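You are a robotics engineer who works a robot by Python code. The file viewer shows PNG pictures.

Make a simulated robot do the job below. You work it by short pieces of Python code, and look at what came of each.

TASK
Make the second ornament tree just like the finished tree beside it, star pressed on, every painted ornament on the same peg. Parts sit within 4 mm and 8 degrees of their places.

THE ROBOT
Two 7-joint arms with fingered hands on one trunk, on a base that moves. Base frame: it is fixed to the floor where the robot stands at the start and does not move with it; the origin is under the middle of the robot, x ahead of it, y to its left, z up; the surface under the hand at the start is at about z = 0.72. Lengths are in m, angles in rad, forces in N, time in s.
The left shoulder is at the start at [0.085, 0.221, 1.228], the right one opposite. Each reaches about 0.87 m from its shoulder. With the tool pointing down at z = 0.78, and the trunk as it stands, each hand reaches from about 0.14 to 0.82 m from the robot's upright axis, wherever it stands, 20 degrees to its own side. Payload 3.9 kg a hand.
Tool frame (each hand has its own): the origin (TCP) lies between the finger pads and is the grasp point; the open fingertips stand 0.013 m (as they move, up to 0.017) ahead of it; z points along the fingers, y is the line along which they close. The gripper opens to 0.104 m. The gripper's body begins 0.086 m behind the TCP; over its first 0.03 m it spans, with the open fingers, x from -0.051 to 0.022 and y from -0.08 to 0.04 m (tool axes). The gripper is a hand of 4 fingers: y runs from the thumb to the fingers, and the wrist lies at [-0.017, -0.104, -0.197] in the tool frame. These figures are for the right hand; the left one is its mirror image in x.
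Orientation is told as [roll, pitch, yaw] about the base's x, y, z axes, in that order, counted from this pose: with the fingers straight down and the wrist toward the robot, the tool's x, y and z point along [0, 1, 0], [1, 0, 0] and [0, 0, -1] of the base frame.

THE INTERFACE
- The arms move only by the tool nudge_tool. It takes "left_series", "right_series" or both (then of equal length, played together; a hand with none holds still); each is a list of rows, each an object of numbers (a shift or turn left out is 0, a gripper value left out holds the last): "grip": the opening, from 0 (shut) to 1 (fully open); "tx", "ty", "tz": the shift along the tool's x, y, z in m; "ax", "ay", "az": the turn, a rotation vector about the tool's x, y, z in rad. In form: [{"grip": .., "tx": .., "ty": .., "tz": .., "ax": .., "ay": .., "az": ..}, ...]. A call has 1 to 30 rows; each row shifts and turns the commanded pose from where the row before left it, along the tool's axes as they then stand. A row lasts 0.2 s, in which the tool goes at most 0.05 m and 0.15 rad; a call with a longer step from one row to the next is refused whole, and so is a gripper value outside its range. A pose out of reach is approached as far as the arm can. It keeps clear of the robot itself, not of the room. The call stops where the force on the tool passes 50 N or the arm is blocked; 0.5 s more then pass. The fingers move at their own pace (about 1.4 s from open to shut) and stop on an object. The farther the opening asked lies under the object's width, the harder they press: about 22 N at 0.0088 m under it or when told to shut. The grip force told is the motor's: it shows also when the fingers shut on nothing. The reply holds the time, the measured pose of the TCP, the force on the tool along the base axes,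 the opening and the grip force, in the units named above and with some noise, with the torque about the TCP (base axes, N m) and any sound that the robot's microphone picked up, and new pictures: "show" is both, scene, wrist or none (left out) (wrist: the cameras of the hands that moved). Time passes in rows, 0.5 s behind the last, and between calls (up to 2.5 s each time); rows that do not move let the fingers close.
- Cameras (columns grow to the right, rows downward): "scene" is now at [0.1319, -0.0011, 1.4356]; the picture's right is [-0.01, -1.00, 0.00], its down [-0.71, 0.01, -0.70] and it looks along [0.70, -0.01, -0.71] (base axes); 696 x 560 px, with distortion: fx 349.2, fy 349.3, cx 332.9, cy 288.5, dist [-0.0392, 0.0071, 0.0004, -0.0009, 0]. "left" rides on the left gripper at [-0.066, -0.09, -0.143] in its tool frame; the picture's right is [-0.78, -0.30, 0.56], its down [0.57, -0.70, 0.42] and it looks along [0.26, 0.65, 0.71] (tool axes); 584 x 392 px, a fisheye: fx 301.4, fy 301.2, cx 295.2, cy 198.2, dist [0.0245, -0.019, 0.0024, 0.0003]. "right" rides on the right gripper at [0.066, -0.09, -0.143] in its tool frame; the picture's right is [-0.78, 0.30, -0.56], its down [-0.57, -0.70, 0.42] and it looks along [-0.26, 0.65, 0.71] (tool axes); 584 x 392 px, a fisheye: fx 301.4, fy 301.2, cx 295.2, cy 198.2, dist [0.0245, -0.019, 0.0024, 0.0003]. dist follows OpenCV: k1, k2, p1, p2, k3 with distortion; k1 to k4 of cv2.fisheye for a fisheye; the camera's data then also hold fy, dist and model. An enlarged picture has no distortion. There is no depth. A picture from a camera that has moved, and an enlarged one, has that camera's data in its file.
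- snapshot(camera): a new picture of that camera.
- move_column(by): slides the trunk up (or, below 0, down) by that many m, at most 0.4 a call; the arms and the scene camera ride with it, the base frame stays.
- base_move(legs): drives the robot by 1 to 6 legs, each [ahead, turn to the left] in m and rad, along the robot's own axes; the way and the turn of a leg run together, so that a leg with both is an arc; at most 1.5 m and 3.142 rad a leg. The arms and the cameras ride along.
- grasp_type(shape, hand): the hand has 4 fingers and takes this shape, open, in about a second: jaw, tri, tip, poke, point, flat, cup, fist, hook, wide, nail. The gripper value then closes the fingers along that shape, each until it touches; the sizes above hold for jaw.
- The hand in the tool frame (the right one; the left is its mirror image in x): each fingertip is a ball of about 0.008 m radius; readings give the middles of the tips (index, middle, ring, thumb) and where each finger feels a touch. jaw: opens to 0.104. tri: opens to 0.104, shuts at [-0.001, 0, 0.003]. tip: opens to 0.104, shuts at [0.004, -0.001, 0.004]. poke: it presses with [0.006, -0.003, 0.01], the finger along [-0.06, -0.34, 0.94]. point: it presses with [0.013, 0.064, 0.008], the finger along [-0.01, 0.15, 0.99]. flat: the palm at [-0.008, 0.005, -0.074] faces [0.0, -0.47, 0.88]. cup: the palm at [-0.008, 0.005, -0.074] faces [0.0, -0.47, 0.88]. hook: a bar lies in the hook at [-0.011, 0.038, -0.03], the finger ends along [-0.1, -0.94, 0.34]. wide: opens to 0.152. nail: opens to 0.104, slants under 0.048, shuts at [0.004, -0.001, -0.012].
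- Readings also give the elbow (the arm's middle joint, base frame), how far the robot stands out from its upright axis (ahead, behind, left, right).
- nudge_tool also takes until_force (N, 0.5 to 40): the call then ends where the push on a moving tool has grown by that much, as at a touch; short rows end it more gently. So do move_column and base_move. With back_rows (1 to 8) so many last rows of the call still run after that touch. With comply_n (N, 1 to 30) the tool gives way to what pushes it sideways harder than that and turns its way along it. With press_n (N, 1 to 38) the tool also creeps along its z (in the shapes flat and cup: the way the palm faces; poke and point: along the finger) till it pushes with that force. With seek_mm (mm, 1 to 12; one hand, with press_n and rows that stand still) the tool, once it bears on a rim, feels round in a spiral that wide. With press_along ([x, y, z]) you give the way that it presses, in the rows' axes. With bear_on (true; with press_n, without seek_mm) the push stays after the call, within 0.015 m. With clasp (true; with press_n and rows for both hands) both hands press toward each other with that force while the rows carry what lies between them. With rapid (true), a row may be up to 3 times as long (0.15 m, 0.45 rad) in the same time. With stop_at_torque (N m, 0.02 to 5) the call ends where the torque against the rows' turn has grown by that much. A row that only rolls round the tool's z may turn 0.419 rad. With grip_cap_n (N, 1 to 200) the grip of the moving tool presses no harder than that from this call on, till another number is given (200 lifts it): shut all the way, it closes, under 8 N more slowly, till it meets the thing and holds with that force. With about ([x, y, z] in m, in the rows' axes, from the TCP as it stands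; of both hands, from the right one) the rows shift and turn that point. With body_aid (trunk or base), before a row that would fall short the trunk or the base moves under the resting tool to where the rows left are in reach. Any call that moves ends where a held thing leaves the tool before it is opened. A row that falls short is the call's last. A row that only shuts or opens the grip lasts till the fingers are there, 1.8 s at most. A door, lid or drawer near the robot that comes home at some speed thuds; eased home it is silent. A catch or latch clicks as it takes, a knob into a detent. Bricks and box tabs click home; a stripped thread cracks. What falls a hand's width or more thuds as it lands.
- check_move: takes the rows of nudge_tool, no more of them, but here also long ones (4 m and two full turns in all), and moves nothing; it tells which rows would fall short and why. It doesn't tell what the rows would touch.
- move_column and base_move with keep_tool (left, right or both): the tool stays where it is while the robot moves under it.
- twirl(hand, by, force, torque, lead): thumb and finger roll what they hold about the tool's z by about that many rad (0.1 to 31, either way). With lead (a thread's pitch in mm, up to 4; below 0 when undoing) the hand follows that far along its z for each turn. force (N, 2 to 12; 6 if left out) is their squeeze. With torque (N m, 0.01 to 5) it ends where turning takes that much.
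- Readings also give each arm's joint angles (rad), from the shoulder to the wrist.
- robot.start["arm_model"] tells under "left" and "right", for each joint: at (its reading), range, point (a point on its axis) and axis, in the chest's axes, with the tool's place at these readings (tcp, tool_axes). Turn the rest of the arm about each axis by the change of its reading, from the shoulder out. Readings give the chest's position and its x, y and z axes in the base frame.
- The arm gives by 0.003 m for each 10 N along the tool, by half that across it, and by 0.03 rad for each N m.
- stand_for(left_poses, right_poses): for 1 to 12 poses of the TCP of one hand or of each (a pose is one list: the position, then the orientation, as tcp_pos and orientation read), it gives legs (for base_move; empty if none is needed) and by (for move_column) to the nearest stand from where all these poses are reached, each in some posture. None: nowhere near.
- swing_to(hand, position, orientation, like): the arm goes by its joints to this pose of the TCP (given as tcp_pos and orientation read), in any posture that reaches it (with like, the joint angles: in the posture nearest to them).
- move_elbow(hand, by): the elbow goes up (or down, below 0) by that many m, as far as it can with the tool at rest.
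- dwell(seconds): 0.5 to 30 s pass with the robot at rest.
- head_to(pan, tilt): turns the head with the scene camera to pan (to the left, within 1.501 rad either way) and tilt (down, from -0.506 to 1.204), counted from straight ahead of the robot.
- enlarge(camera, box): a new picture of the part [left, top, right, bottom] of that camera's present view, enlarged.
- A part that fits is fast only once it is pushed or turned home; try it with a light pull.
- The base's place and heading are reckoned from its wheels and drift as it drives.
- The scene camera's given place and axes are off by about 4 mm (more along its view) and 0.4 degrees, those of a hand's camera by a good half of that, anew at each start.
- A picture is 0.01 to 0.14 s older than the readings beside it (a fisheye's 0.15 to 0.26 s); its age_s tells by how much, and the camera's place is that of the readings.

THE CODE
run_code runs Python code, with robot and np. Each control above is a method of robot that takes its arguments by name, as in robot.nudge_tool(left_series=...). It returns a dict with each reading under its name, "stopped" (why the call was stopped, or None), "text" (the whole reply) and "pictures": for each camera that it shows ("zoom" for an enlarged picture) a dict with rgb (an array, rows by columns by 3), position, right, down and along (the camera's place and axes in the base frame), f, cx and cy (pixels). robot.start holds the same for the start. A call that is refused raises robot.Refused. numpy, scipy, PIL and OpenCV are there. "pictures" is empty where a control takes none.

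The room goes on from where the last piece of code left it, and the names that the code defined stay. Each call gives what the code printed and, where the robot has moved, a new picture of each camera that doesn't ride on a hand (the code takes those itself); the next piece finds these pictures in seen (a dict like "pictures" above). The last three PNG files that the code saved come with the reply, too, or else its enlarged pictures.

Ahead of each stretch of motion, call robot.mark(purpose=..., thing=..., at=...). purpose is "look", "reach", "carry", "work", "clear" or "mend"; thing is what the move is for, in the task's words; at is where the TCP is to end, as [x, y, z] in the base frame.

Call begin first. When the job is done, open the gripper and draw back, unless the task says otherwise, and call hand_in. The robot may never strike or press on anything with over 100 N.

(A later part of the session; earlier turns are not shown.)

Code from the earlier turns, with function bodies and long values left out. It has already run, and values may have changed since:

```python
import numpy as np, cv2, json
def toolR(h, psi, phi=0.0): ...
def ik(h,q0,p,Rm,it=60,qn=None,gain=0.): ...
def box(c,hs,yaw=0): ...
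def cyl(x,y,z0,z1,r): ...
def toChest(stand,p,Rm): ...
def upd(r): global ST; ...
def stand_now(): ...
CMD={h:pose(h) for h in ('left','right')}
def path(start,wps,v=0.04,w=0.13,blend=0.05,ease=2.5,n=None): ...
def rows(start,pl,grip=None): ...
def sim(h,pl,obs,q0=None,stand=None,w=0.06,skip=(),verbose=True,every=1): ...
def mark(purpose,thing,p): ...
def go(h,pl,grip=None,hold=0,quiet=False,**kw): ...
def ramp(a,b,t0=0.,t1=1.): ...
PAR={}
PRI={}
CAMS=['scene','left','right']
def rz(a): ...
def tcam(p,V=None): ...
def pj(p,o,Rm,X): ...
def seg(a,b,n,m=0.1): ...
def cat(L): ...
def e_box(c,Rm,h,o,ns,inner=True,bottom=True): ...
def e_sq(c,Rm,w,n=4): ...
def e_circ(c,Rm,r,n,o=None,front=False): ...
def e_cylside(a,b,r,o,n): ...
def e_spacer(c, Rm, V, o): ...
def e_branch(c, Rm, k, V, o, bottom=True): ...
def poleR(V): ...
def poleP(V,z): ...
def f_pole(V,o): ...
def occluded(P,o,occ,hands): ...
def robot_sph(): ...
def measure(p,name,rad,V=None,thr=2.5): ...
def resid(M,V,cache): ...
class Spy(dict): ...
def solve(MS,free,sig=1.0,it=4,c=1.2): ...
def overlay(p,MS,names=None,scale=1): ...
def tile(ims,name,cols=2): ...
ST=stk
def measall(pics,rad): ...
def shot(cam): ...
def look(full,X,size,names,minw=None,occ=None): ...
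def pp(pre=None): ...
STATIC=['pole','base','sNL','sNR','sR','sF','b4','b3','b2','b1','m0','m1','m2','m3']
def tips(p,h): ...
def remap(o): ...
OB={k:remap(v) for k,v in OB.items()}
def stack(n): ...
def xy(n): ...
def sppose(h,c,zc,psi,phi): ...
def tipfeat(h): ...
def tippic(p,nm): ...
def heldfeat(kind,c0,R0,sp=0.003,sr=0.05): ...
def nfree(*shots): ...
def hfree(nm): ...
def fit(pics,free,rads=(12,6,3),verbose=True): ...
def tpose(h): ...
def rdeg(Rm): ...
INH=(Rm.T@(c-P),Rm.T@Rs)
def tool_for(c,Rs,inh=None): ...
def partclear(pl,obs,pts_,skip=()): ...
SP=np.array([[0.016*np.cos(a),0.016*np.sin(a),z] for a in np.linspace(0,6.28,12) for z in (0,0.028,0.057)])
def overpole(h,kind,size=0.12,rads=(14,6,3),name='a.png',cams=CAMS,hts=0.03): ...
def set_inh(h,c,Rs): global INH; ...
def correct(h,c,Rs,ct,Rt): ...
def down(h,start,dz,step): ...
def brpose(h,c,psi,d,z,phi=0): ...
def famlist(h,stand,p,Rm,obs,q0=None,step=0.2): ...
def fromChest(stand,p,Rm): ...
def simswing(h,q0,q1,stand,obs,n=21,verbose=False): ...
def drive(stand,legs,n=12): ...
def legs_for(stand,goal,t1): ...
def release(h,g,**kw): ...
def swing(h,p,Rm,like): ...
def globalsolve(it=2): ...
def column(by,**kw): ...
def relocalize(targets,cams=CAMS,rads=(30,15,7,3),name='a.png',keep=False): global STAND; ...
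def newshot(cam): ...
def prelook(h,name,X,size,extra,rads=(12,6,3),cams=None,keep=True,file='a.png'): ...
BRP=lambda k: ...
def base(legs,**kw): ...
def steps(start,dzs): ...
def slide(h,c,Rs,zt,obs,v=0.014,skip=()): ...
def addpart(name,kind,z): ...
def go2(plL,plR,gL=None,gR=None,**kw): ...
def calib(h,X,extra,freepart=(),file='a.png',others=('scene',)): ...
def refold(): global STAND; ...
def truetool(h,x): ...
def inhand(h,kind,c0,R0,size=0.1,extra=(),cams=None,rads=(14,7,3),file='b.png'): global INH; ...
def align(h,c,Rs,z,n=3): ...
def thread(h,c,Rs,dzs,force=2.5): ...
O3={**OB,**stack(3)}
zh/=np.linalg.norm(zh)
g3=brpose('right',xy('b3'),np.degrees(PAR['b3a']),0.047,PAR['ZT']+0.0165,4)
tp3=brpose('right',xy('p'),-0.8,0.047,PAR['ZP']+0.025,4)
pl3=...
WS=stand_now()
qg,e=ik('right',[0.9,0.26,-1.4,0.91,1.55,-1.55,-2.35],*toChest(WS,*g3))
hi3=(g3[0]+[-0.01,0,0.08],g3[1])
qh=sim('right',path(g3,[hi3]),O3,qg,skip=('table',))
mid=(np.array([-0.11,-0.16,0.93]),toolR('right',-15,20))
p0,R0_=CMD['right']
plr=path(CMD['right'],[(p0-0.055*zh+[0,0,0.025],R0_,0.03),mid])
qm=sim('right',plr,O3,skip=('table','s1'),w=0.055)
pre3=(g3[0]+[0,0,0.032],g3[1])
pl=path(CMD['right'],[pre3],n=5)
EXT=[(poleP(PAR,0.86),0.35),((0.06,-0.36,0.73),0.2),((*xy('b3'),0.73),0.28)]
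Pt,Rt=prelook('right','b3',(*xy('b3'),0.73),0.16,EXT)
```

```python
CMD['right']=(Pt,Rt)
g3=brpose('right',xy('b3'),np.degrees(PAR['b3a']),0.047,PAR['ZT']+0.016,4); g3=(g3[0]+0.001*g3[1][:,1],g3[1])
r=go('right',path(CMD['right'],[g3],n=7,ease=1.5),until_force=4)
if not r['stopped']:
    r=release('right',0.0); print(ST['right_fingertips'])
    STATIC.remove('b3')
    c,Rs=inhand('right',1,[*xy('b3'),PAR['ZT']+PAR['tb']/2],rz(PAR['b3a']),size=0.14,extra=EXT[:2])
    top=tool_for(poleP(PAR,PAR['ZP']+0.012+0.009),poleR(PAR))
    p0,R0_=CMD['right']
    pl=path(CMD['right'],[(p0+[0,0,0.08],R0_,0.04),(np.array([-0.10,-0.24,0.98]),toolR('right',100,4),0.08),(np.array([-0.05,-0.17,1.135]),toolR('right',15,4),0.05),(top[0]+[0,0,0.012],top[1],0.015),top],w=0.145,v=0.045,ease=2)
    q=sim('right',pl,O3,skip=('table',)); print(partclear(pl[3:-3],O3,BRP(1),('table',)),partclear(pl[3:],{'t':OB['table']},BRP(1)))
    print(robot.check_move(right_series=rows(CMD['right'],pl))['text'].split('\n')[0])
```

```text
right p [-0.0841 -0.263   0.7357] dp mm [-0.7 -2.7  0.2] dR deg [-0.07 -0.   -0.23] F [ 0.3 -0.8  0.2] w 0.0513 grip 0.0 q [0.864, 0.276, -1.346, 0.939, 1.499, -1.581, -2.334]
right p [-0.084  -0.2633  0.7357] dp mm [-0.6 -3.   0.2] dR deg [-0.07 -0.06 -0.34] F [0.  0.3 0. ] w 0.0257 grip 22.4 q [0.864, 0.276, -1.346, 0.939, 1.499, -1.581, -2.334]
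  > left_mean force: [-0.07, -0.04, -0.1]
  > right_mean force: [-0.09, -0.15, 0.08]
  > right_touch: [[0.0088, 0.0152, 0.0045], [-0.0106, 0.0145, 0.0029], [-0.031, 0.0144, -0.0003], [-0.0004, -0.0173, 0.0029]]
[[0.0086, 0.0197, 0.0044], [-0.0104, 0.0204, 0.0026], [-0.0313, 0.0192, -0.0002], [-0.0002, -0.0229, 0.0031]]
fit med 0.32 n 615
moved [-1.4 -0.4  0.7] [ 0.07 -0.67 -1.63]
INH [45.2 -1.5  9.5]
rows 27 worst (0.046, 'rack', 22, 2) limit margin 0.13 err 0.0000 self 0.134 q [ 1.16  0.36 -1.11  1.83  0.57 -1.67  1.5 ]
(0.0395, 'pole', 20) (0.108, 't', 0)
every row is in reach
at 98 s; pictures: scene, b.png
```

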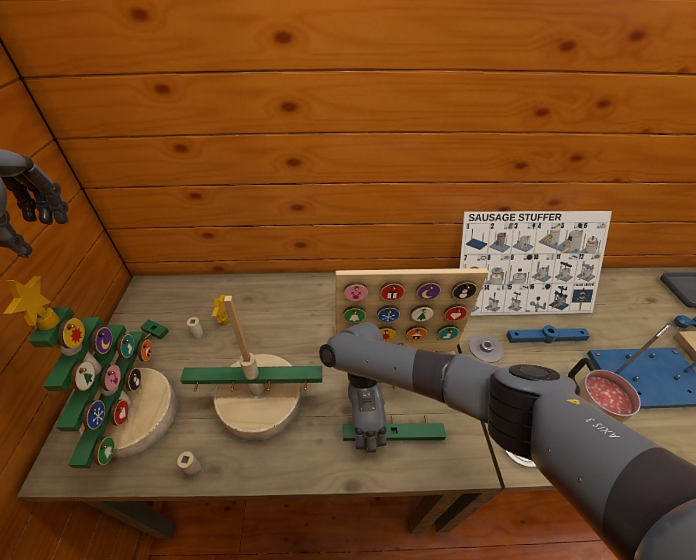

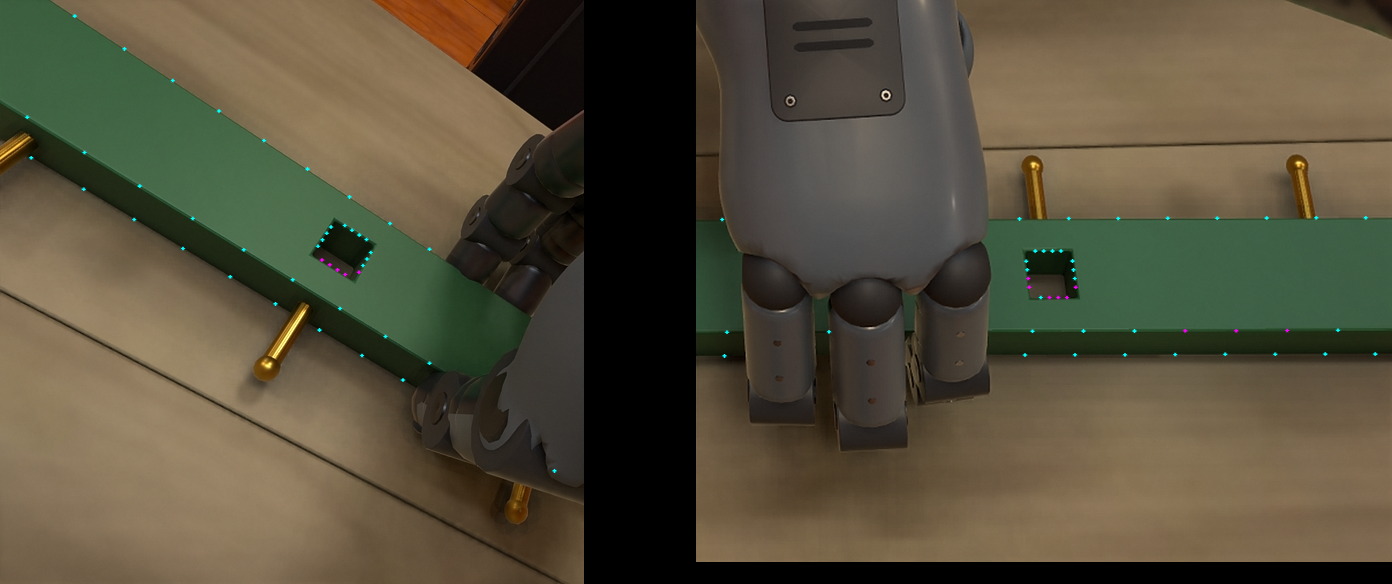

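```python
def BRP(k): return np.array([[a,b,z] for a in (-0.039,-0.016,0,0.016) for b in np.linspace(-1,1,31)*PAR[f'L{k}'] for z in (-0.009,0.009)])
print(partclear(pl[3:-2],{'p':OB['pole']},BRP(1)))
mark('carry','three-peg branch',tool_for(poleP(PAR,0.909),poleR(PAR))[0])
r=go('right',pl)
c,Rs,pics,M=overpole('right',1,rads=(22,12,6,3))
```

```text
(0.028, 'p', 21)
right p [ 0.0097 -0.0441  1.114 ] dp mm [ 0.5 -1.8  2.9] dR deg [ 0.04 -0.05  0.44] F [-0.5 -0.1 -0.8] w 0.0248 grip 21.8 q [1.187, 0.384, -1.131, 1.843, 0.604, -1.653, 1.513]
  > right_touch: [[0.0091, 0.0149, 0.0037], [-0.0106, 0.0144, 0.0038], [-0.0307, 0.0139, -0.0002], [-0.0006, -0.017, 0.0034]]
fit med 0.31 n 3100
part rel pole top mm [ 2.16 -0.74 19.45] rot deg [-1.83 -1.21  0.15] sig [np.float64(0.2), np.float64(0.1), np.float64(0.4), np.float64(4.9), np.float64(5.5), np.float64(2.6)] vs predicted [ 2.   1.  -4.5]
   scene [-0.6 -0.5  0.2 -0.1 -0.4 -0.5]
   left [-1.9  1.6  0.8 -2.3 -0.4  1.2]
   right [-0.4 -1.2 -0.1 -1.5  0.  -0.6]
at 104 s; pictures: scene, a.png
```

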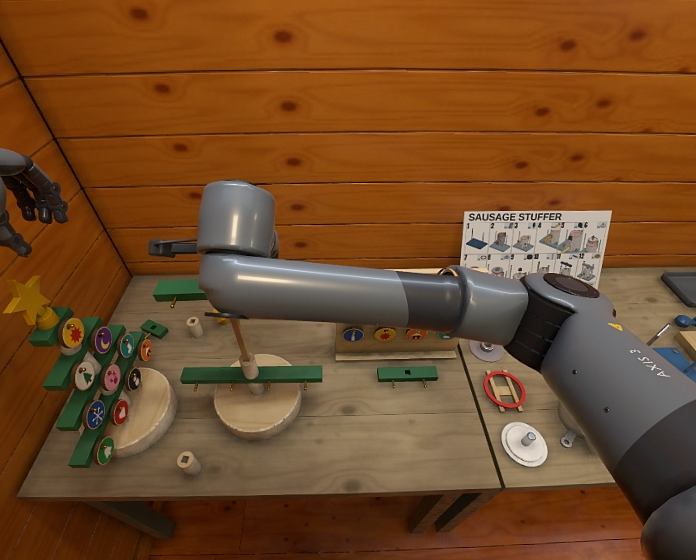

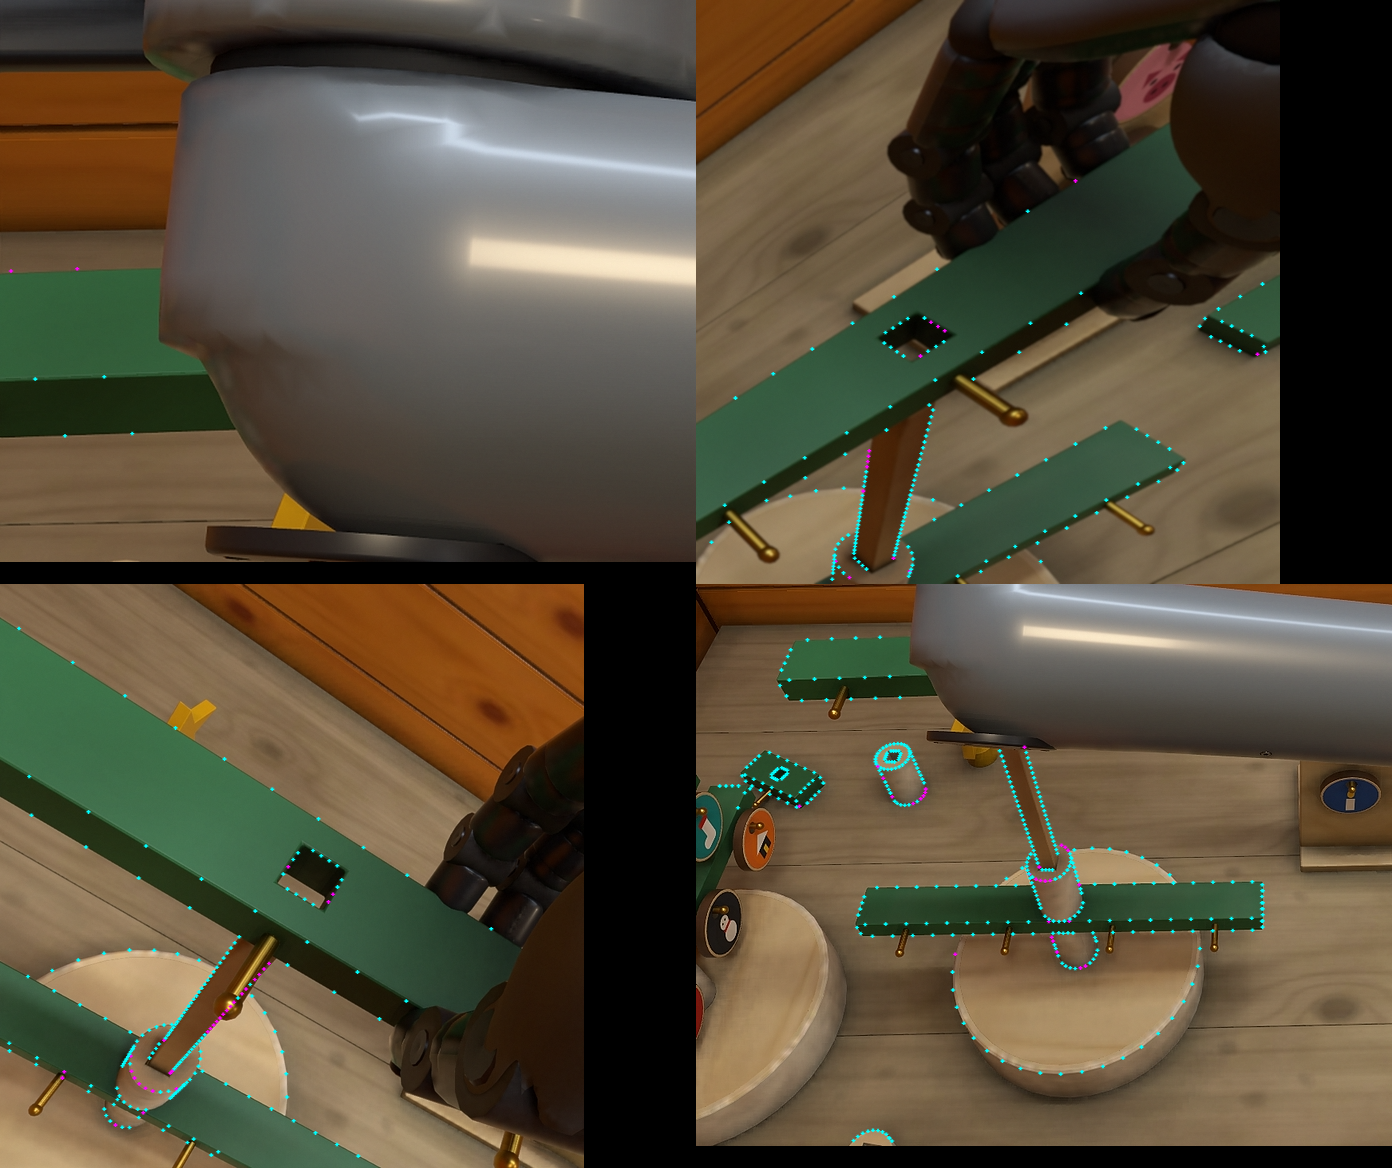

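```python
PLACED=['s0','t0','s1']
def overpole(h,kind,size=0.12,rads=(14,6,3),name='a.png',cams=CAMS,hts=0.03):
    P,Rm=tpose(h); c0=P+Rm@INH[0]; R0=Rm@INH[1]; nm,po=heldfeat(kind,c0,R0); sh=[shot(c) for c in cams]
    X=c0+[0,0,hts*0.5]; pics=[look(x,X,size,STATIC+[nm]) for x in sh]+[look(x,poleP(PAR,0.9),0.42,STATIC+[nm]) for x in sh]
    pics+=[look(x,poleP(PAR,min(c0[2]-0.09,1.0)),0.16,STATIC+[nm]) for x in sh]
    if kind in (0,1,2): pics+=[look(x,c0,0.3,STATIC+[nm]) for x in sh]
    for p in pics:
        p['occ'][nm]=cyl(c0[0],c0[1],c0[2],c0[2]+0.057,0.017) if kind=='s' else (box(c0,(0.016,PAR[f'L{kind}'],0.009),np.degrees(np.arctan2(R0[1,0],R0[0,0]))) if kind in (0,1,2,3) else cyl(c0[0],c0[1],c0[2],c0[2]+0.025,0.016))
    ex=['px','py','pa']+[n+k for n in PLACED for k in 'xyza']; old={k:PAR[k] for k in ('px','py','pa')}
    for k in ('px','py'): PRI[k]=(PAR[k],0.0005)
    PRI['pa']=(PAR['pa'],0.005)
    M,sg=fit(pics,nfree(*sh)+hfree(nm)+ex,rads); c,Rs=po(PAR)
    if name: tile([overlay(p,M) for p in pics[:3]],name,3)
    rel=poleR(PAR).T@(c-poleP(PAR,PAR['ZP']))
    print('part rel pole top mm',np.round(rel*1000,2),'rot deg',rdeg(Rs@poleR(PAR).T),'sig',[round(float(sg[k])*1000,1) for k in hfree(nm)],'pole moved',[round(float(PAR[k]-old[k])*1000,1) for k in old])
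    return c,Rs,pics,M
r=align('right',c,Rs,PAR['ZP']+0.009+0.0035)
c,Rs,pics,M=overpole('right',1,rads=(12,6,3))
```

```text
right p [ 0.0068 -0.0433  1.1036] dp mm [-0.3 -1.5  0.9] dR deg [0.09 0.13 0.19] F [-0.2 -0.3 -1.1] w 0.0248 grip 21.9 q [1.154, 0.393, -1.122, 1.852, 0.604, -1.627, 1.525]
  > right_touch: [[0.0095, 0.0155, 0.0042], [-0.0111, 0.0137, 0.0039], [-0.0313, 0.0139, 0.0008], [-0.0006, -0.0172, 0.0034]]
fit med 0.29 n 3735
part rel pole top mm [ 0.41 -0.67 11.11] rot deg [ 0.19 -0.19 -0.11] sig [0.2, 0.1, 0.3, 3.9, 3.9, 1.9] pole moved [0.0, -0.2, -1.1]
at 105 s; pictures: scene
```

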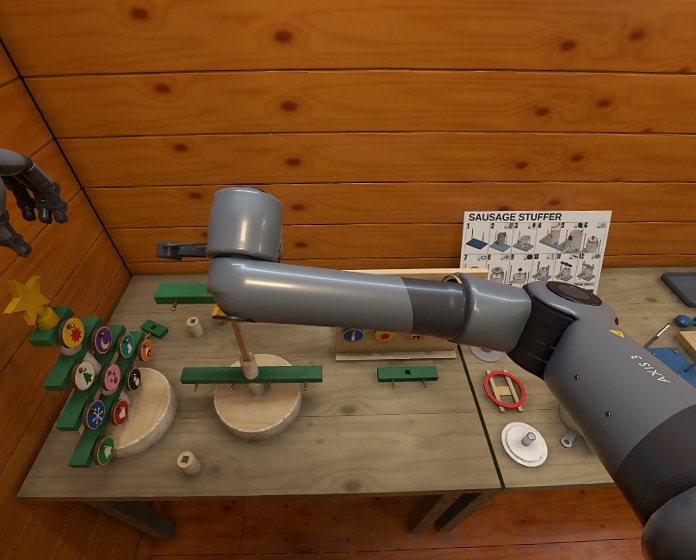

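```python
_tile=tile
def tile(ims,name,cols=2):
    if cols==3 and max(i.shape[1] for i in ims)>450: ims=[cv2.resize(i,None,fx=0.7,fy=0.7,interpolation=cv2.INTER_AREA) for i in ims]
    _tile(ims,name,cols)
r=thread('right',c,Rs,[0.0005,0.001,0.0015,0.0015,0.002,0.003,0.004,0.004,0.004,0.003])
c,Rs,pics,M=overpole('right',1,rads=(10,5,3),name='b.png')
if not r['stopped'] and c[2]<PAR['ZP']-0.008:
    ztop=PAR['s1z']+PAR['hs']
    r=slide('right',c,Rs,ztop+PAR['tb']/2+0.004,O3,skip=('b0',))
    c,Rs,pics,M=overpole('right',1,rads=(10,5,3)); print('gap',c[2]-ztop-PAR['tb']/2)
```

```text
right p [ 0.0083 -0.0422  1.0799] dp mm [ 1.5 -1.1  1.7] dR deg [0.09 0.13 0.13] F [-0.1 -0.1 -0.5] w 0.0246 grip 22.1 q [1.121, 0.386, -1.161, 1.834, 0.56, -1.588, 1.536]
  > right_touch: [[0.0098, 0.0144, 0.0036], [-0.0112, 0.0137, 0.0034], [-0.0309, 0.0146, 0.0008], [0.0004, -0.017, 0.0029]]
fit med 0.30 n 3581
part rel pole top mm [  0.5    0.09 -12.87] rot deg [ 0.39 -0.09 -0.4 ] sig [0.2, 0.1, 0.3, 4.4, 3.9, 2.1] pole moved [0.1, 0.1, -1.0]
rows 17 worst (0.024, 'pole', 28, 7) limit margin 0.42 err 0.0000 self 0.142 q [ 0.96  0.32 -1.4   1.6   0.34 -1.3   1.63]
right p [ 0.0064 -0.0429  0.9228] dp mm [-0.1 -1.7  2. ] dR deg [-0.09  0.03  0.08] F [ 0.9 -0.6  0.5] w 0.0246 grip 21.9 q [0.953, 0.326, -1.391, 1.606, 0.337, -1.306, 1.621]
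  > right_touch: [[0.0089, 0.0156, 0.0043], [-0.0113, 0.0152, 0.0038], [-0.0313, 0.0143, -0.0006], [-0.0002, -0.017, 0.0032]]
fit med 0.25 n 2848
part rel pole top mm [   0.4     0.4  -169.72] rot deg [ 0.36  0.62 -0.97] sig [0.2, 0.1, 0.3, 4.4, 4.1, 2.0] pole moved [-0.2, -0.2, -1.4]
gap 0.004832927000411352
at 111 s; pictures: scene, b.png, a.png
```

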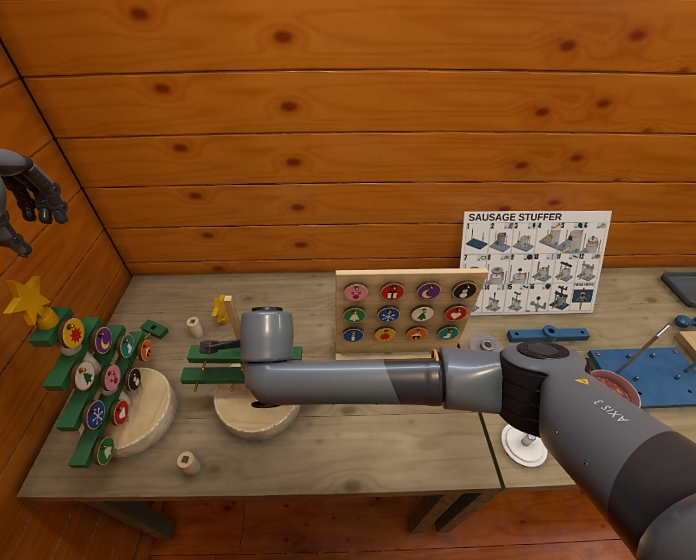

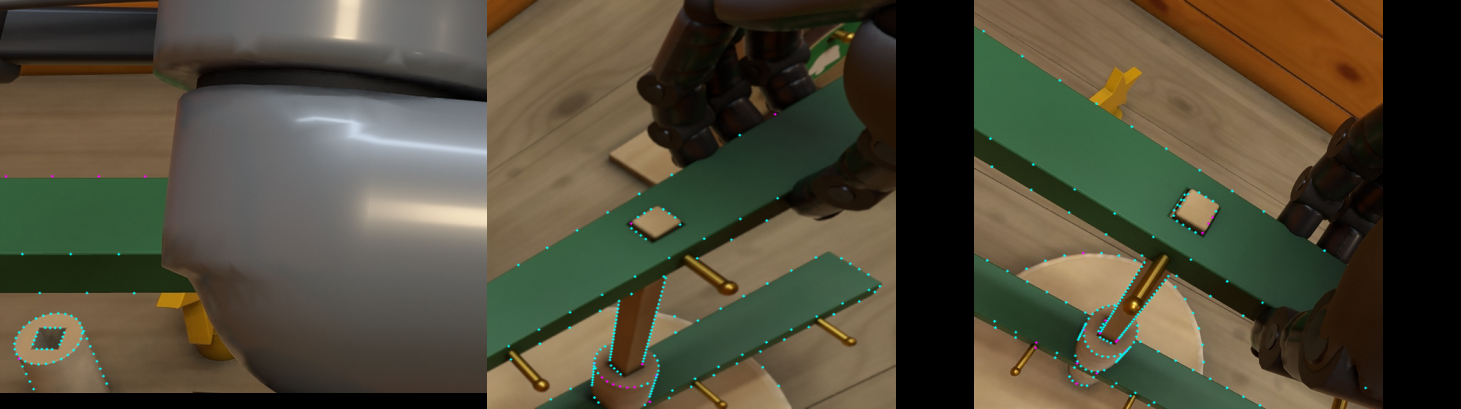

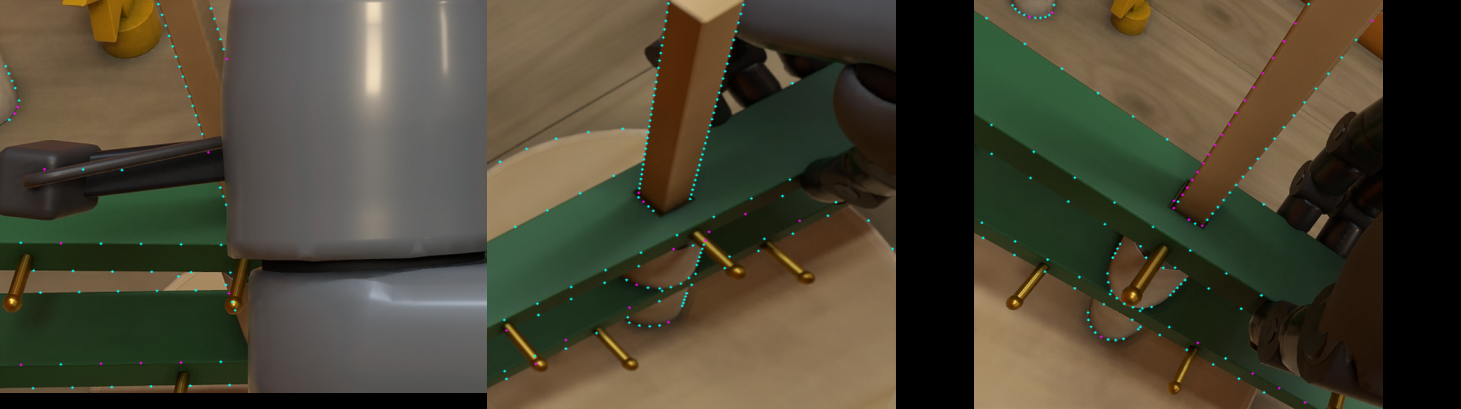

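```python
PAR['pa']=np.radians(-0.4)
import inspect
def overpole(h,kind,size=0.12,rads=(14,6,3),name='a.png',cams=CAMS,hts=0.03):
    P,Rm=tpose(h); c0=P+Rm@INH[0]; R0=Rm@INH[1]; nm,po=heldfeat(kind,c0,R0); sh=[shot(c) for c in cams]
    X=c0+[0,0,hts*0.5]; pics=[look(x,X,size,STATIC+[nm]) for x in sh]+[look(x,poleP(PAR,0.9),0.42,STATIC+[nm]) for x in sh]
    pics+=[look(x,poleP(PAR,min(c0[2]-0.07,1.02)),0.16,STATIC+[nm]) for x in sh]
    if kind in (0,1,2): pics+=[look(x,c0,0.3,STATIC+[nm]) for x in sh]
    for p in pics:
        p['occ'][nm]=cyl(c0[0],c0[1],c0[2],c0[2]+0.057,0.017) if kind=='s' else (box(c0,(0.016,PAR[f'L{kind}'],0.009),np.degrees(np.arctan2(R0[1,0],R0[0,0]))) if kind in (0,1,2,3) else cyl(c0[0],c0[1],c0[2],c0[2]+0.025,0.016))
    ex=['px','py']+[n+k for n in PLACED for k in 'xyza']; old={k:PAR[k] for k in ('px','py')}
    for k in ('px','py'): PRI[k]=(PAR[k],0.0005)
    M,sg=fit(pics,nfree(*sh)+hfree(nm)+ex,rads); c,Rs=po(PAR)
    if name: tile([overlay(p,M) for p in pics[:len(sh)]],name,3 if len(sh)==3 else 2)
    rel=poleR(PAR).T@(c-poleP(PAR,PAR['ZP']))
    print('part rel pole top mm',np.round(rel*1000,2),'rot deg',rdeg(Rs@poleR(PAR).T),'sig',[round(float(sg[k])*1000,1) for k in hfree(nm)],'pole moved',[round(float(PAR[k]-old[k])*1000,1) for k in old])
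    return c,Rs,pics,M
print(rdeg(Rs),np.degrees(PAR['t0a']))
tg=correct('right',c,Rs,poleP(PAR,c[2]-0.002),poleR(PAR))
r=go('right',[(tg[0],tg[1],1)]+steps(tg,[0.0012,0.001,0.001,0.001]),until_force=1.5)
O4={**OB,**stack(4)}; O5={**OB,**stack(5)}
for psi in (80,60,45):
    g=sppose('left',xy('sNL'),PAR['ZT']+0.041,psi,35); pre=(g[0]+[0,0,0.03]-0.02*g[1][:,2],g[1]); print(psi)
    plL=path(CMD['left'],[(g[0]+[0.02,0,0.3],toolR('left',psi*0.45,15),0.12),pre],ease=3); q=sim('left',plL,O4,skip=('table',)); q=sim('left',path(pre,[g]),O4,q,skip=('table',))
    tp_=sppose('left',xy('p'),PAR['ZP']+0.047,psi-80.3 if psi>55 else psi+9.7,35)
    q=sim('left',path(g,[(g[0]+[0.02,-0.02,0.33],tp_[1],0.1),tp_,(tp_[0]-[0,0,0.17],tp_[1],0)]),O4,q,skip=('table','pole'),w=0.03)
```

```text
[ 0.34  0.64 -1.99] -0.5015267822900937
right p [ 0.0075 -0.0418  0.9179] dp mm [ 0.3 -0.2  3. ] dR deg [ 0.34  0.09 -0.08] F [ 0.1 -0.5  0.6] w 0.0246 grip 22.1 q [0.962, 0.335, -1.414, 1.597, 0.333, -1.269, 1.62]
  > right_touch: [[0.0087, 0.015, 0.0039], [-0.0105, 0.0154, 0.0036], [-0.0311, 0.0139, -0.0001], [-0.0002, -0.0169, 0.0027]]
80
rows 16 worst (-0.016, 'mstar', 33, 5) limit margin 0.02 err 0.1539 self 0.066 q [-0.22  0.97 -1.02  1.98 -0.55 -1.38  2.98]
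rows 3 worst (0.062, 'mbase', 30, 2) limit margin 0.02 err 0.0001 self 0.077 q [-0.21  0.84 -0.99  1.78 -0.61 -1.28  2.98]
rows 21 worst (0.067, 'mo1', 35, 5) limit margin 0.02 err 0.2034 self 0.092 q [-1.13  2.43  0.75  1.94 -0.53 -0.2   2.98]
60
rows 15 worst (-0.011, 'mstar', 32, 5) limit margin 0.02 err 0.1379 self 0.114 q [-0.23  1.19 -1.04  1.98 -0.68 -1.03  2.98]
rows 3 worst (0.05, 'mo0', 35, 0) limit margin 0.02 err 0.0001 self 0.117 q [-0.21  1.03 -1.03  1.78 -0.74 -0.96  2.98]
rows 21 worst (0.021, 'mo3', 18, 20) limit margin 0.02 err 0.0060 self 0.131 q [ 0.67  1.3  -1.19  1.62 -0.79  0.44  2.72]
45
rows 15 worst (-0.009, 'mstar', 36, 5) limit margin 0.02 err 0.1230 self 0.154 q [-0.31  1.26 -0.91  1.92 -0.85 -0.72  2.98]
rows 3 worst (0.042, 'mo0', 35, 0) limit margin 0.02 err 0.0000 self 0.154 q [-0.27  1.09 -0.92  1.73 -0.92 -0.66  2.98]
rows 19 worst (-0.013, 'mstar', 36, 9) limit margin 0.02 err 0.2150 self 0.123 q [ 0.31  0.93 -0.99  2.15 -0.13 -1.4   2.42]
at 113 s; pictures: scene
```

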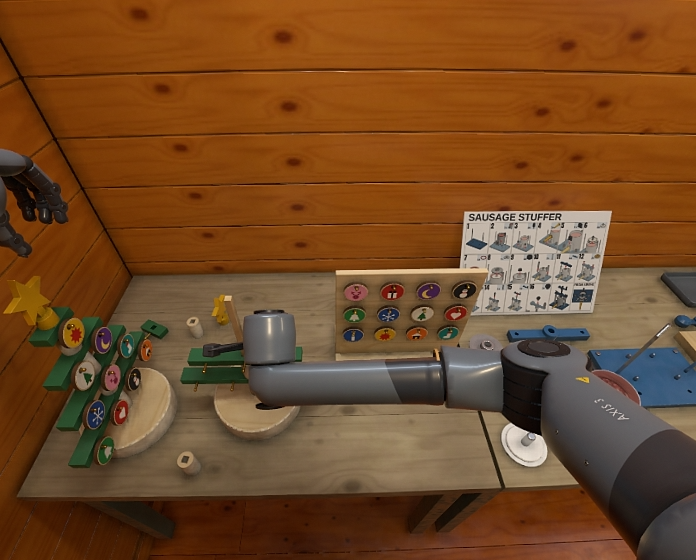

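```python
p0,R0_=CMD['right']
for psi in (-25,-10,5):
    g=sppose('right',xy('sNL'),PAR['ZT']+0.041,psi,35); pre=(g[0]+[0,0,0.03]-0.02*g[1][:,2],g[1]); print(psi)
    plR=path(CMD['right'],[(p0+[0,-0.004,0.045],R0_,0.015),(np.array([-0.14,-0.04,0.96]),toolR('right',psi*0.3,12),0.07),(g[0]+[-0.01,-0.03,0.10],g[1],0.04),pre],ease=3); q=sim('right',plR,O4,skip=('table','b1'),w=0.055); q=sim('right',path(pre,[g]),O4,q,skip=('table',),w=0.05)
    tp_=sppose('right',xy('p'),PAR['ZP']+0.048,psi+9.7,35)
    q=sim('right',path(g,[(g[0]+[0,0,0.06],g[1],0.03),(np.array([-0.1,0.04,1.135]),tp_[1],0.07),tp_]),O4,q,skip=('table',),w=0.03)
    q=sim('right',path(tp_,[(tp_[0]-[0,0,0.17],tp_[1])]),O4,q,skip=('table','pole'),w=0.03)
```

```text
-25
rows 13 worst (0.023, 'pole', 28, 2) limit margin 0.19 err 0.0000 self 0.032 q [ 0.61 -0.21 -1.75  1.07 -0.26 -1.26  2.68]
rows 3 worst (0.04, 'base', 35, 2) limit margin 0.06 err 0.0000 self 0.010 q [ 0.58 -0.35 -1.84  0.74 -0.26 -1.09  2.79]
rows 15 worst (0.045, 'pole', 36, 12) limit margin 0.08 err 0.0000 self 0.014 q [ 0.9   0.27 -1.01  1.91  0.23 -1.52  1.88]
rows 7 worst (0.033, 'b1', 36, 6) limit margin 0.51 err 0.0000 self 0.115 q [ 0.7   0.29 -1.23  1.67 -0.03 -1.16  2.03]
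-10
rows 13 worst (0.021, 'pole', 30, 3) limit margin 0.33 err 0.0000 self 0.050 q [ 0.63 -0.07 -1.71  1.19 -0.3  -1.04  2.5 ]
rows 3 worst (0.027, 'base', 35, 2) limit margin 0.21 err 0.0000 self 0.030 q [ 0.6  -0.19 -1.77  0.9  -0.35 -0.9   2.62]
rows 15 worst (0.034, 'base', 35, 0) limit margin 0.23 err 0.0000 self 0.033 q [ 0.96  0.42 -1.01  1.95  0.46 -1.28  1.71]
rows 7 worst (0.036, 'b1', 36, 6) limit margin 0.57 err 0.0000 self 0.132 q [ 0.73  0.38 -1.21  1.7   0.16 -0.94  1.78]
5
rows 13 worst (0.02, 'pole', 30, 3) limit margin 0.43 err 0.0000 self 0.064 q [ 0.63  0.03 -1.64  1.24 -0.29 -0.78  2.26]
rows 3 worst (0.019, 'base', 35, 2) limit margin 0.31 err 0.0000 self 0.036 q [ 0.59 -0.09 -1.67  0.96 -0.4  -0.65  2.38]
rows 15 worst (0.026, 'base', 35, 0) limit margin 0.32 err 0.0000 self 0.040 q [ 1.1   0.58 -1.09  1.92  0.77 -1.    1.52]
rows 7 worst (0.04, 'b1', 36, 6) limit margin 0.59 err 0.0000 self 0.153 q [ 0.85  0.47 -1.26  1.68  0.46 -0.72  1.52]
at 113 s; pictures: none, as the robot has not moved
```

```python
psi=-10
g=sppose('right',xy('sNL'),PAR['ZT']+0.041,psi,35); pre=(g[0]+[0,0,0.035]-0.02*g[1][:,2],g[1])
mark('clear','three-peg branch',p0+[0,-0.01,0.045])
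release('right',0.5)
plR=path(CMD['right'],[(p0+[0,-0.012,0.05],R0_,0.015),(np.array([-0.15,-0.05,0.965]),toolR('right',psi*0.3,10),0.06),(g[0]+[-0.01,-0.03,0.10],g[1],0.04),pre],ease=3); q=sim('right',plR,O4,skip=('table','b1'),w=0.055)
mark('reach','third spacer',g[0])
r=go('right',plR)
r=upd(robot.grasp_type(shape='tri',hand='right'))
fr_=addpart('t1',1,ztop); PLACED.append('t1')
def fitplaced(cams=('scene','left'),file='b.png'):
    sh=[shot(c) for c in cams]; pics=[look(x,poleP(PAR,0.9),0.4,STATIC) for x in sh]+[look(x,poleP(PAR,0.95),0.2,STATIC) for x in sh]
    M,sg=fit(pics,nfree(*sh)+[n+k for n in PLACED for k in 'xyza'],(10,5,3)); pp(PLACED); tile([overlay(p,M) for p in pics[:len(sh)]],file)
fitplaced()
EXT=[(poleP(PAR,0.84),0.35),((-0.03,0.3,0.85),0.3)]
Pt,Rt=prelook('right','sNL',(*xy('sNL'),0.76),0.1,EXT)
```

```text
right p [ 0.008  -0.0421  0.9163] dp mm [ 0.8 -0.5  1.4] dR deg [ 0.33  0.2  -0.02] F [ 0.5 -0.5 -0.2] w 0.0503 grip 0.0 q [0.96, 0.335, -1.414, 1.599, 0.332, -1.269, 1.621]
  > left_mean force: [0.04, -0.04, 0.08]
  > right_mean force: [-0.07, -0.33, 0.06]
rows 14 worst (0.024, 'pole', 28, 0) limit margin 0.34 err 0.0000 self 0.054 q [ 0.64 -0.06 -1.71  1.22 -0.29 -1.05  2.49]
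right p [-0.1515  0.115   0.8177] dp mm [-1.1 -1.1  2.5] dR deg [0.21 0.14 0.14] F [ 0.  -0.2 -0.2] w 0.0504 grip 0.1 q [0.628, -0.052, -1.693, 1.23, -0.302, -1.052, 2.477]
fit med 0.34 n 1415
s0x=7.4 s0y=2.9 s0z=769.7 s0a=-0.64d t0x=7.7 t0y=3.4 t0z=825.5 t0a=-0.45d s1x=6.4 s1y=3.6 s1z=844.6 s1a=-0.82d t1x=6.8 t1y=3.7 t1z=899.9 t1a=-0.34d
fit med 0.32 n 1179
   right [-0.4  0.4  1.4  1.   2.2  1.6]
   scene [-0.  -0.5  0.  -0.3 -0.6  0.5]
true tool - cmd mm [-0.2 -1.2  1.6] [0.12 0.03 0.11]
at 121 s; pictures: scene, b.png, a.png
```

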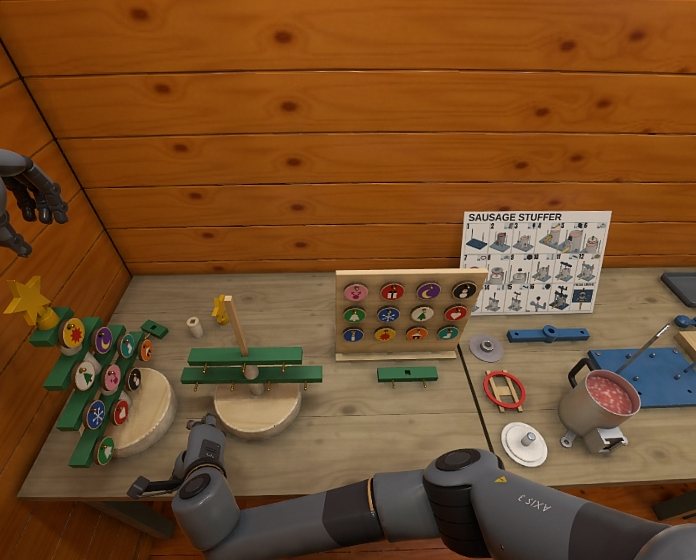

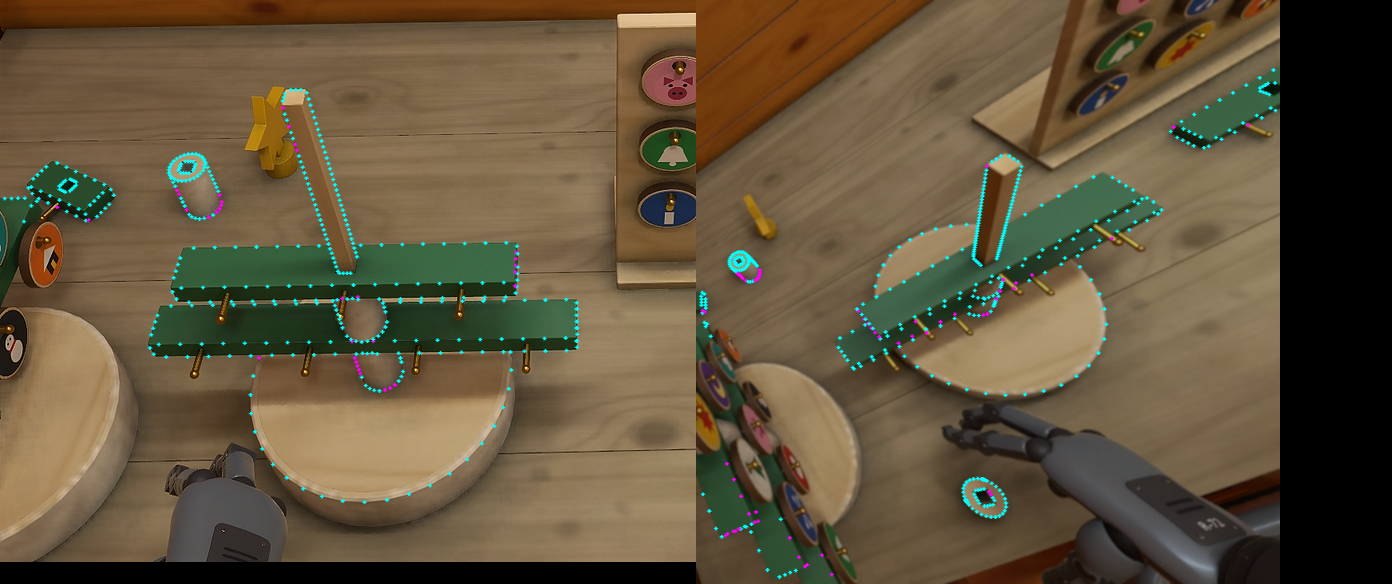

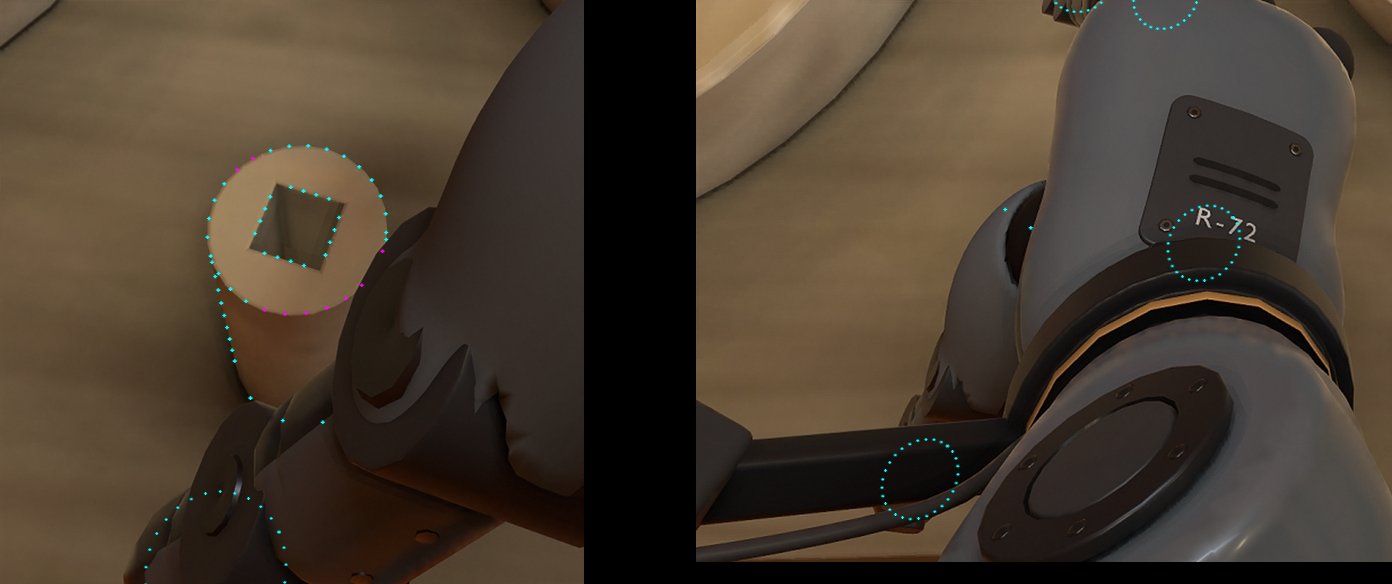

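```python
CMD['right']=(Pt,Rt); g=(g[0]+0.0006*g[1][:,1],g[1])
r=go('right',path(CMD['right'],[(g[0]+[0,0,0.014]-0.008*g[1][:,2],g[1]),g],n=7,ease=2.5),grip=ramp(1,0.48,0,0.45))
Pt,Rt=prelook('right','sNL',(*xy('sNL'),0.76),0.1,EXT)
off=Rt.T@(np.array([*xy('sNL'),PAR['ZT']+0.041])-Pt); print('axis in tool',off*1000)
if abs(off[0])<0.002 and abs(off[1]+0.0006)<0.002:
    r=release('right',0.0,grip_cap_n=6.5)
    STATIC.remove('sNL')
    c,Rs=inhand('right','s',[*xy('sNL'),PAR['ZT']],rz(PAR['sNLa']),extra=EXT,cams=('right','left','scene'))
    top=tool_for(poleP(PAR,PAR['ZP']+0.007),poleR(PAR))
    p0,R0_=CMD['right']
    pl=path(CMD['right'],[(p0+[0,0,0.06],R0_,0.03),(np.array([-0.1,0.04,top[0][2]+0.012]),top[1],0.07),(top[0]+[0,0,0.012],top[1],0.012),top],ease=3)
    sim('right',pl,O4,skip=('table',),w=0.03); print(partclear(pl[:-2],O4,SP,('table',)))
    mark('carry','third spacer',tool_for(poleP(PAR,PAR['t1z']+PAR['tb']),poleR(PAR))[0])
    r=go('right',pl)
    c,Rs,pics,M=overpole('right','s',rads=(20,12,6,3))
```

```text
right p [-0.1485  0.1278  0.7647] dp mm [-0.6  0.5  0.9] dR deg [0.14 0.09 0.26] F [-0.1 -0.1 -0.2] w 0.0494 grip 0.1 q [0.778, -0.199, -1.97, 0.948, -0.157, -0.934, 2.78]
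fit med 0.39 n 1337
   right [-0.9 -2.2 -0.4  1.1  2.1  0.6]
   scene [-0.  -0.4  0.2 -0.3 -0.6  0.7]
true tool - cmd mm [0.8 1.2 2.8] [0.08 0.02 0.15]
axis in tool [-3.1918 -1.1368  5.1825]
at 125 s; pictures: scene, a.png
```

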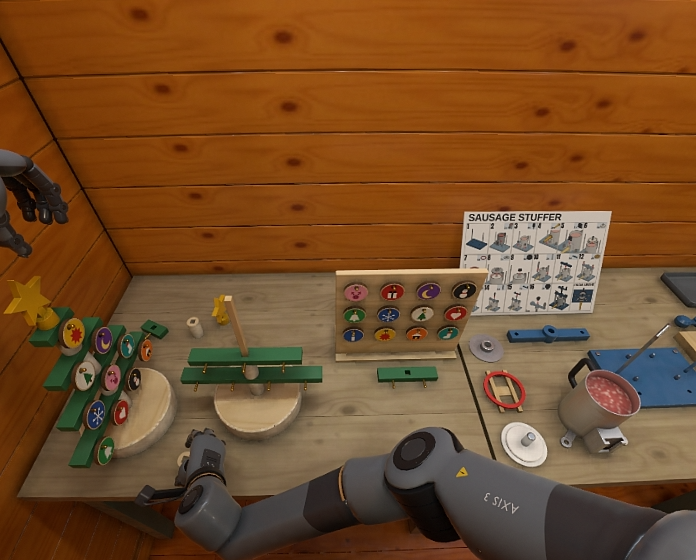

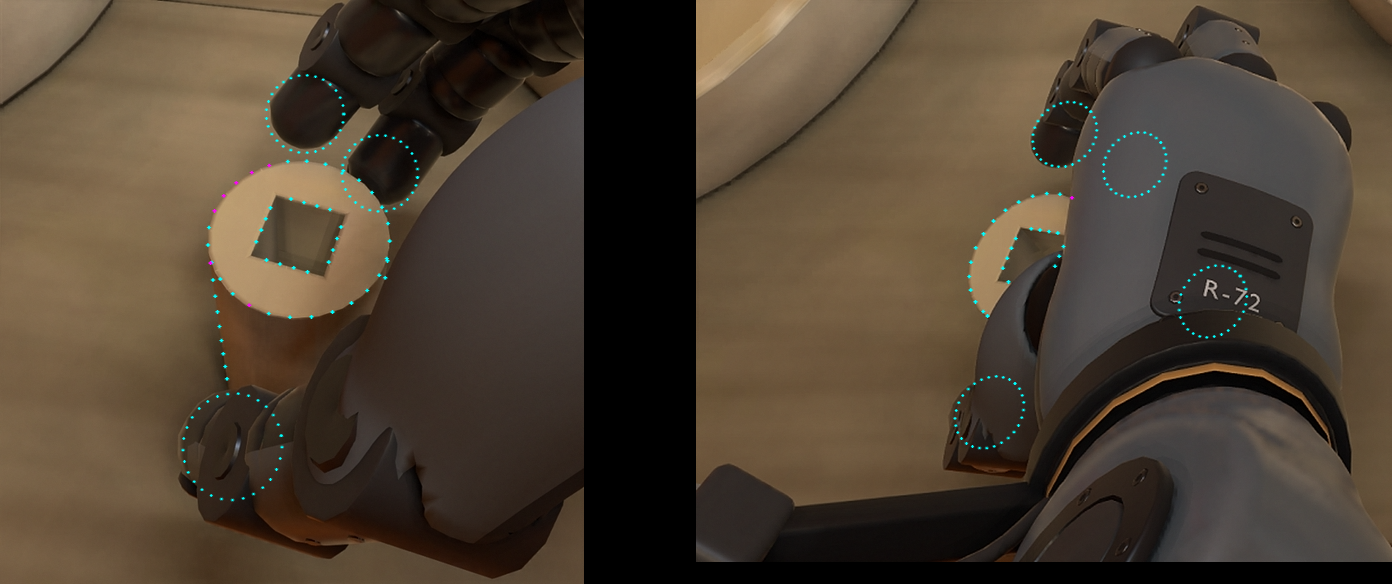

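```python
CMD['right']=(Pt,Rt); tg=(g[0],Rt)
r=go('right',[(*tg,1),(*tg,1)],grip=lambda i,n,x:[0.42,0.0][i],grip_cap_n=6.5)
STATIC.remove('sNL')
c,Rs=inhand('right','s',[*xy('sNL'),PAR['ZT']],rz(PAR['sNLa']),extra=EXT,cams=('right','left','scene'))
top=tool_for(poleP(PAR,PAR['ZP']+0.007),poleR(PAR))
p0,R0_=CMD['right']
pl=path(CMD['right'],[(p0+[0,0,0.06],R0_,0.03),(np.array([-0.1,0.04,top[0][2]+0.012]),top[1],0.07),(top[0]+[0,0,0.012],top[1],0.012),top],ease=3)
sim('right',pl,O4,skip=('table',),w=0.03); print(partclear(pl[:-2],O4,SP,('table',)))
assert ST['right_finger_force']>4 and 0.02<ST['right_width']<0.032
mark('carry','third spacer',tool_for(poleP(PAR,PAR['t1z']+PAR['tb']),poleR(PAR))[0])
r=go('right',pl)
c,Rs,pics,M=overpole('right','s',rads=(20,12,6,3))
```

```text
right p [-0.1489  0.126   0.7619] dp mm [-1.1 -1.3 -1.9] dR deg [0.06 0.07 0.11] F [-0.7  0.1  0.4] w 0.0249 grip 6.7 q [0.796, -0.202, -2.0, 0.946, -0.14, -0.932, 2.806]
  > right_touch: [[0.0078, 0.0151, 0.0032], [-0.0069, 0.0154, 0.0061], -, [0.0013, -0.0159, 0.0044]]
fit med 0.37 n 1689
moved [-1.3  0.9 -0.6] [ 0.47 -0.47 -0.26]
INH [-21.   -1.1  36.4]
rows 16 worst (0.032, 'base', 35, 0) limit margin 0.21 err 0.0000 self 0.065 q [ 1.27  0.63 -1.3   1.98  0.62 -1.07  1.99]
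(0.0202, 'pole', 13)
right p [0.0089 0.0011 1.1339] dp mm [0.1 1.3 1.3] dR deg [-0.09 -0.24 -0.08] F [-0.1  0.1 -0.7] w 0.0235 grip 6.7 q [1.059, 0.506, -1.103, 1.955, 0.532, -1.215, 1.801]
  > right_touch: [[0.0079, 0.0152, 0.0033], [-0.0088, 0.0133, 0.0064], -, [0.0007, -0.0157, 0.0041]]
fit med 0.31 n 2667
part rel pole top mm [1.37 1.93 8.27] rot deg [1.28 0.15 0.73] sig [0.2, 0.2, 0.2, 1.8, 2.0, 14.3] pole moved [0.2, 0.3]
at 130 s; pictures: scene, b.png, a.png
```

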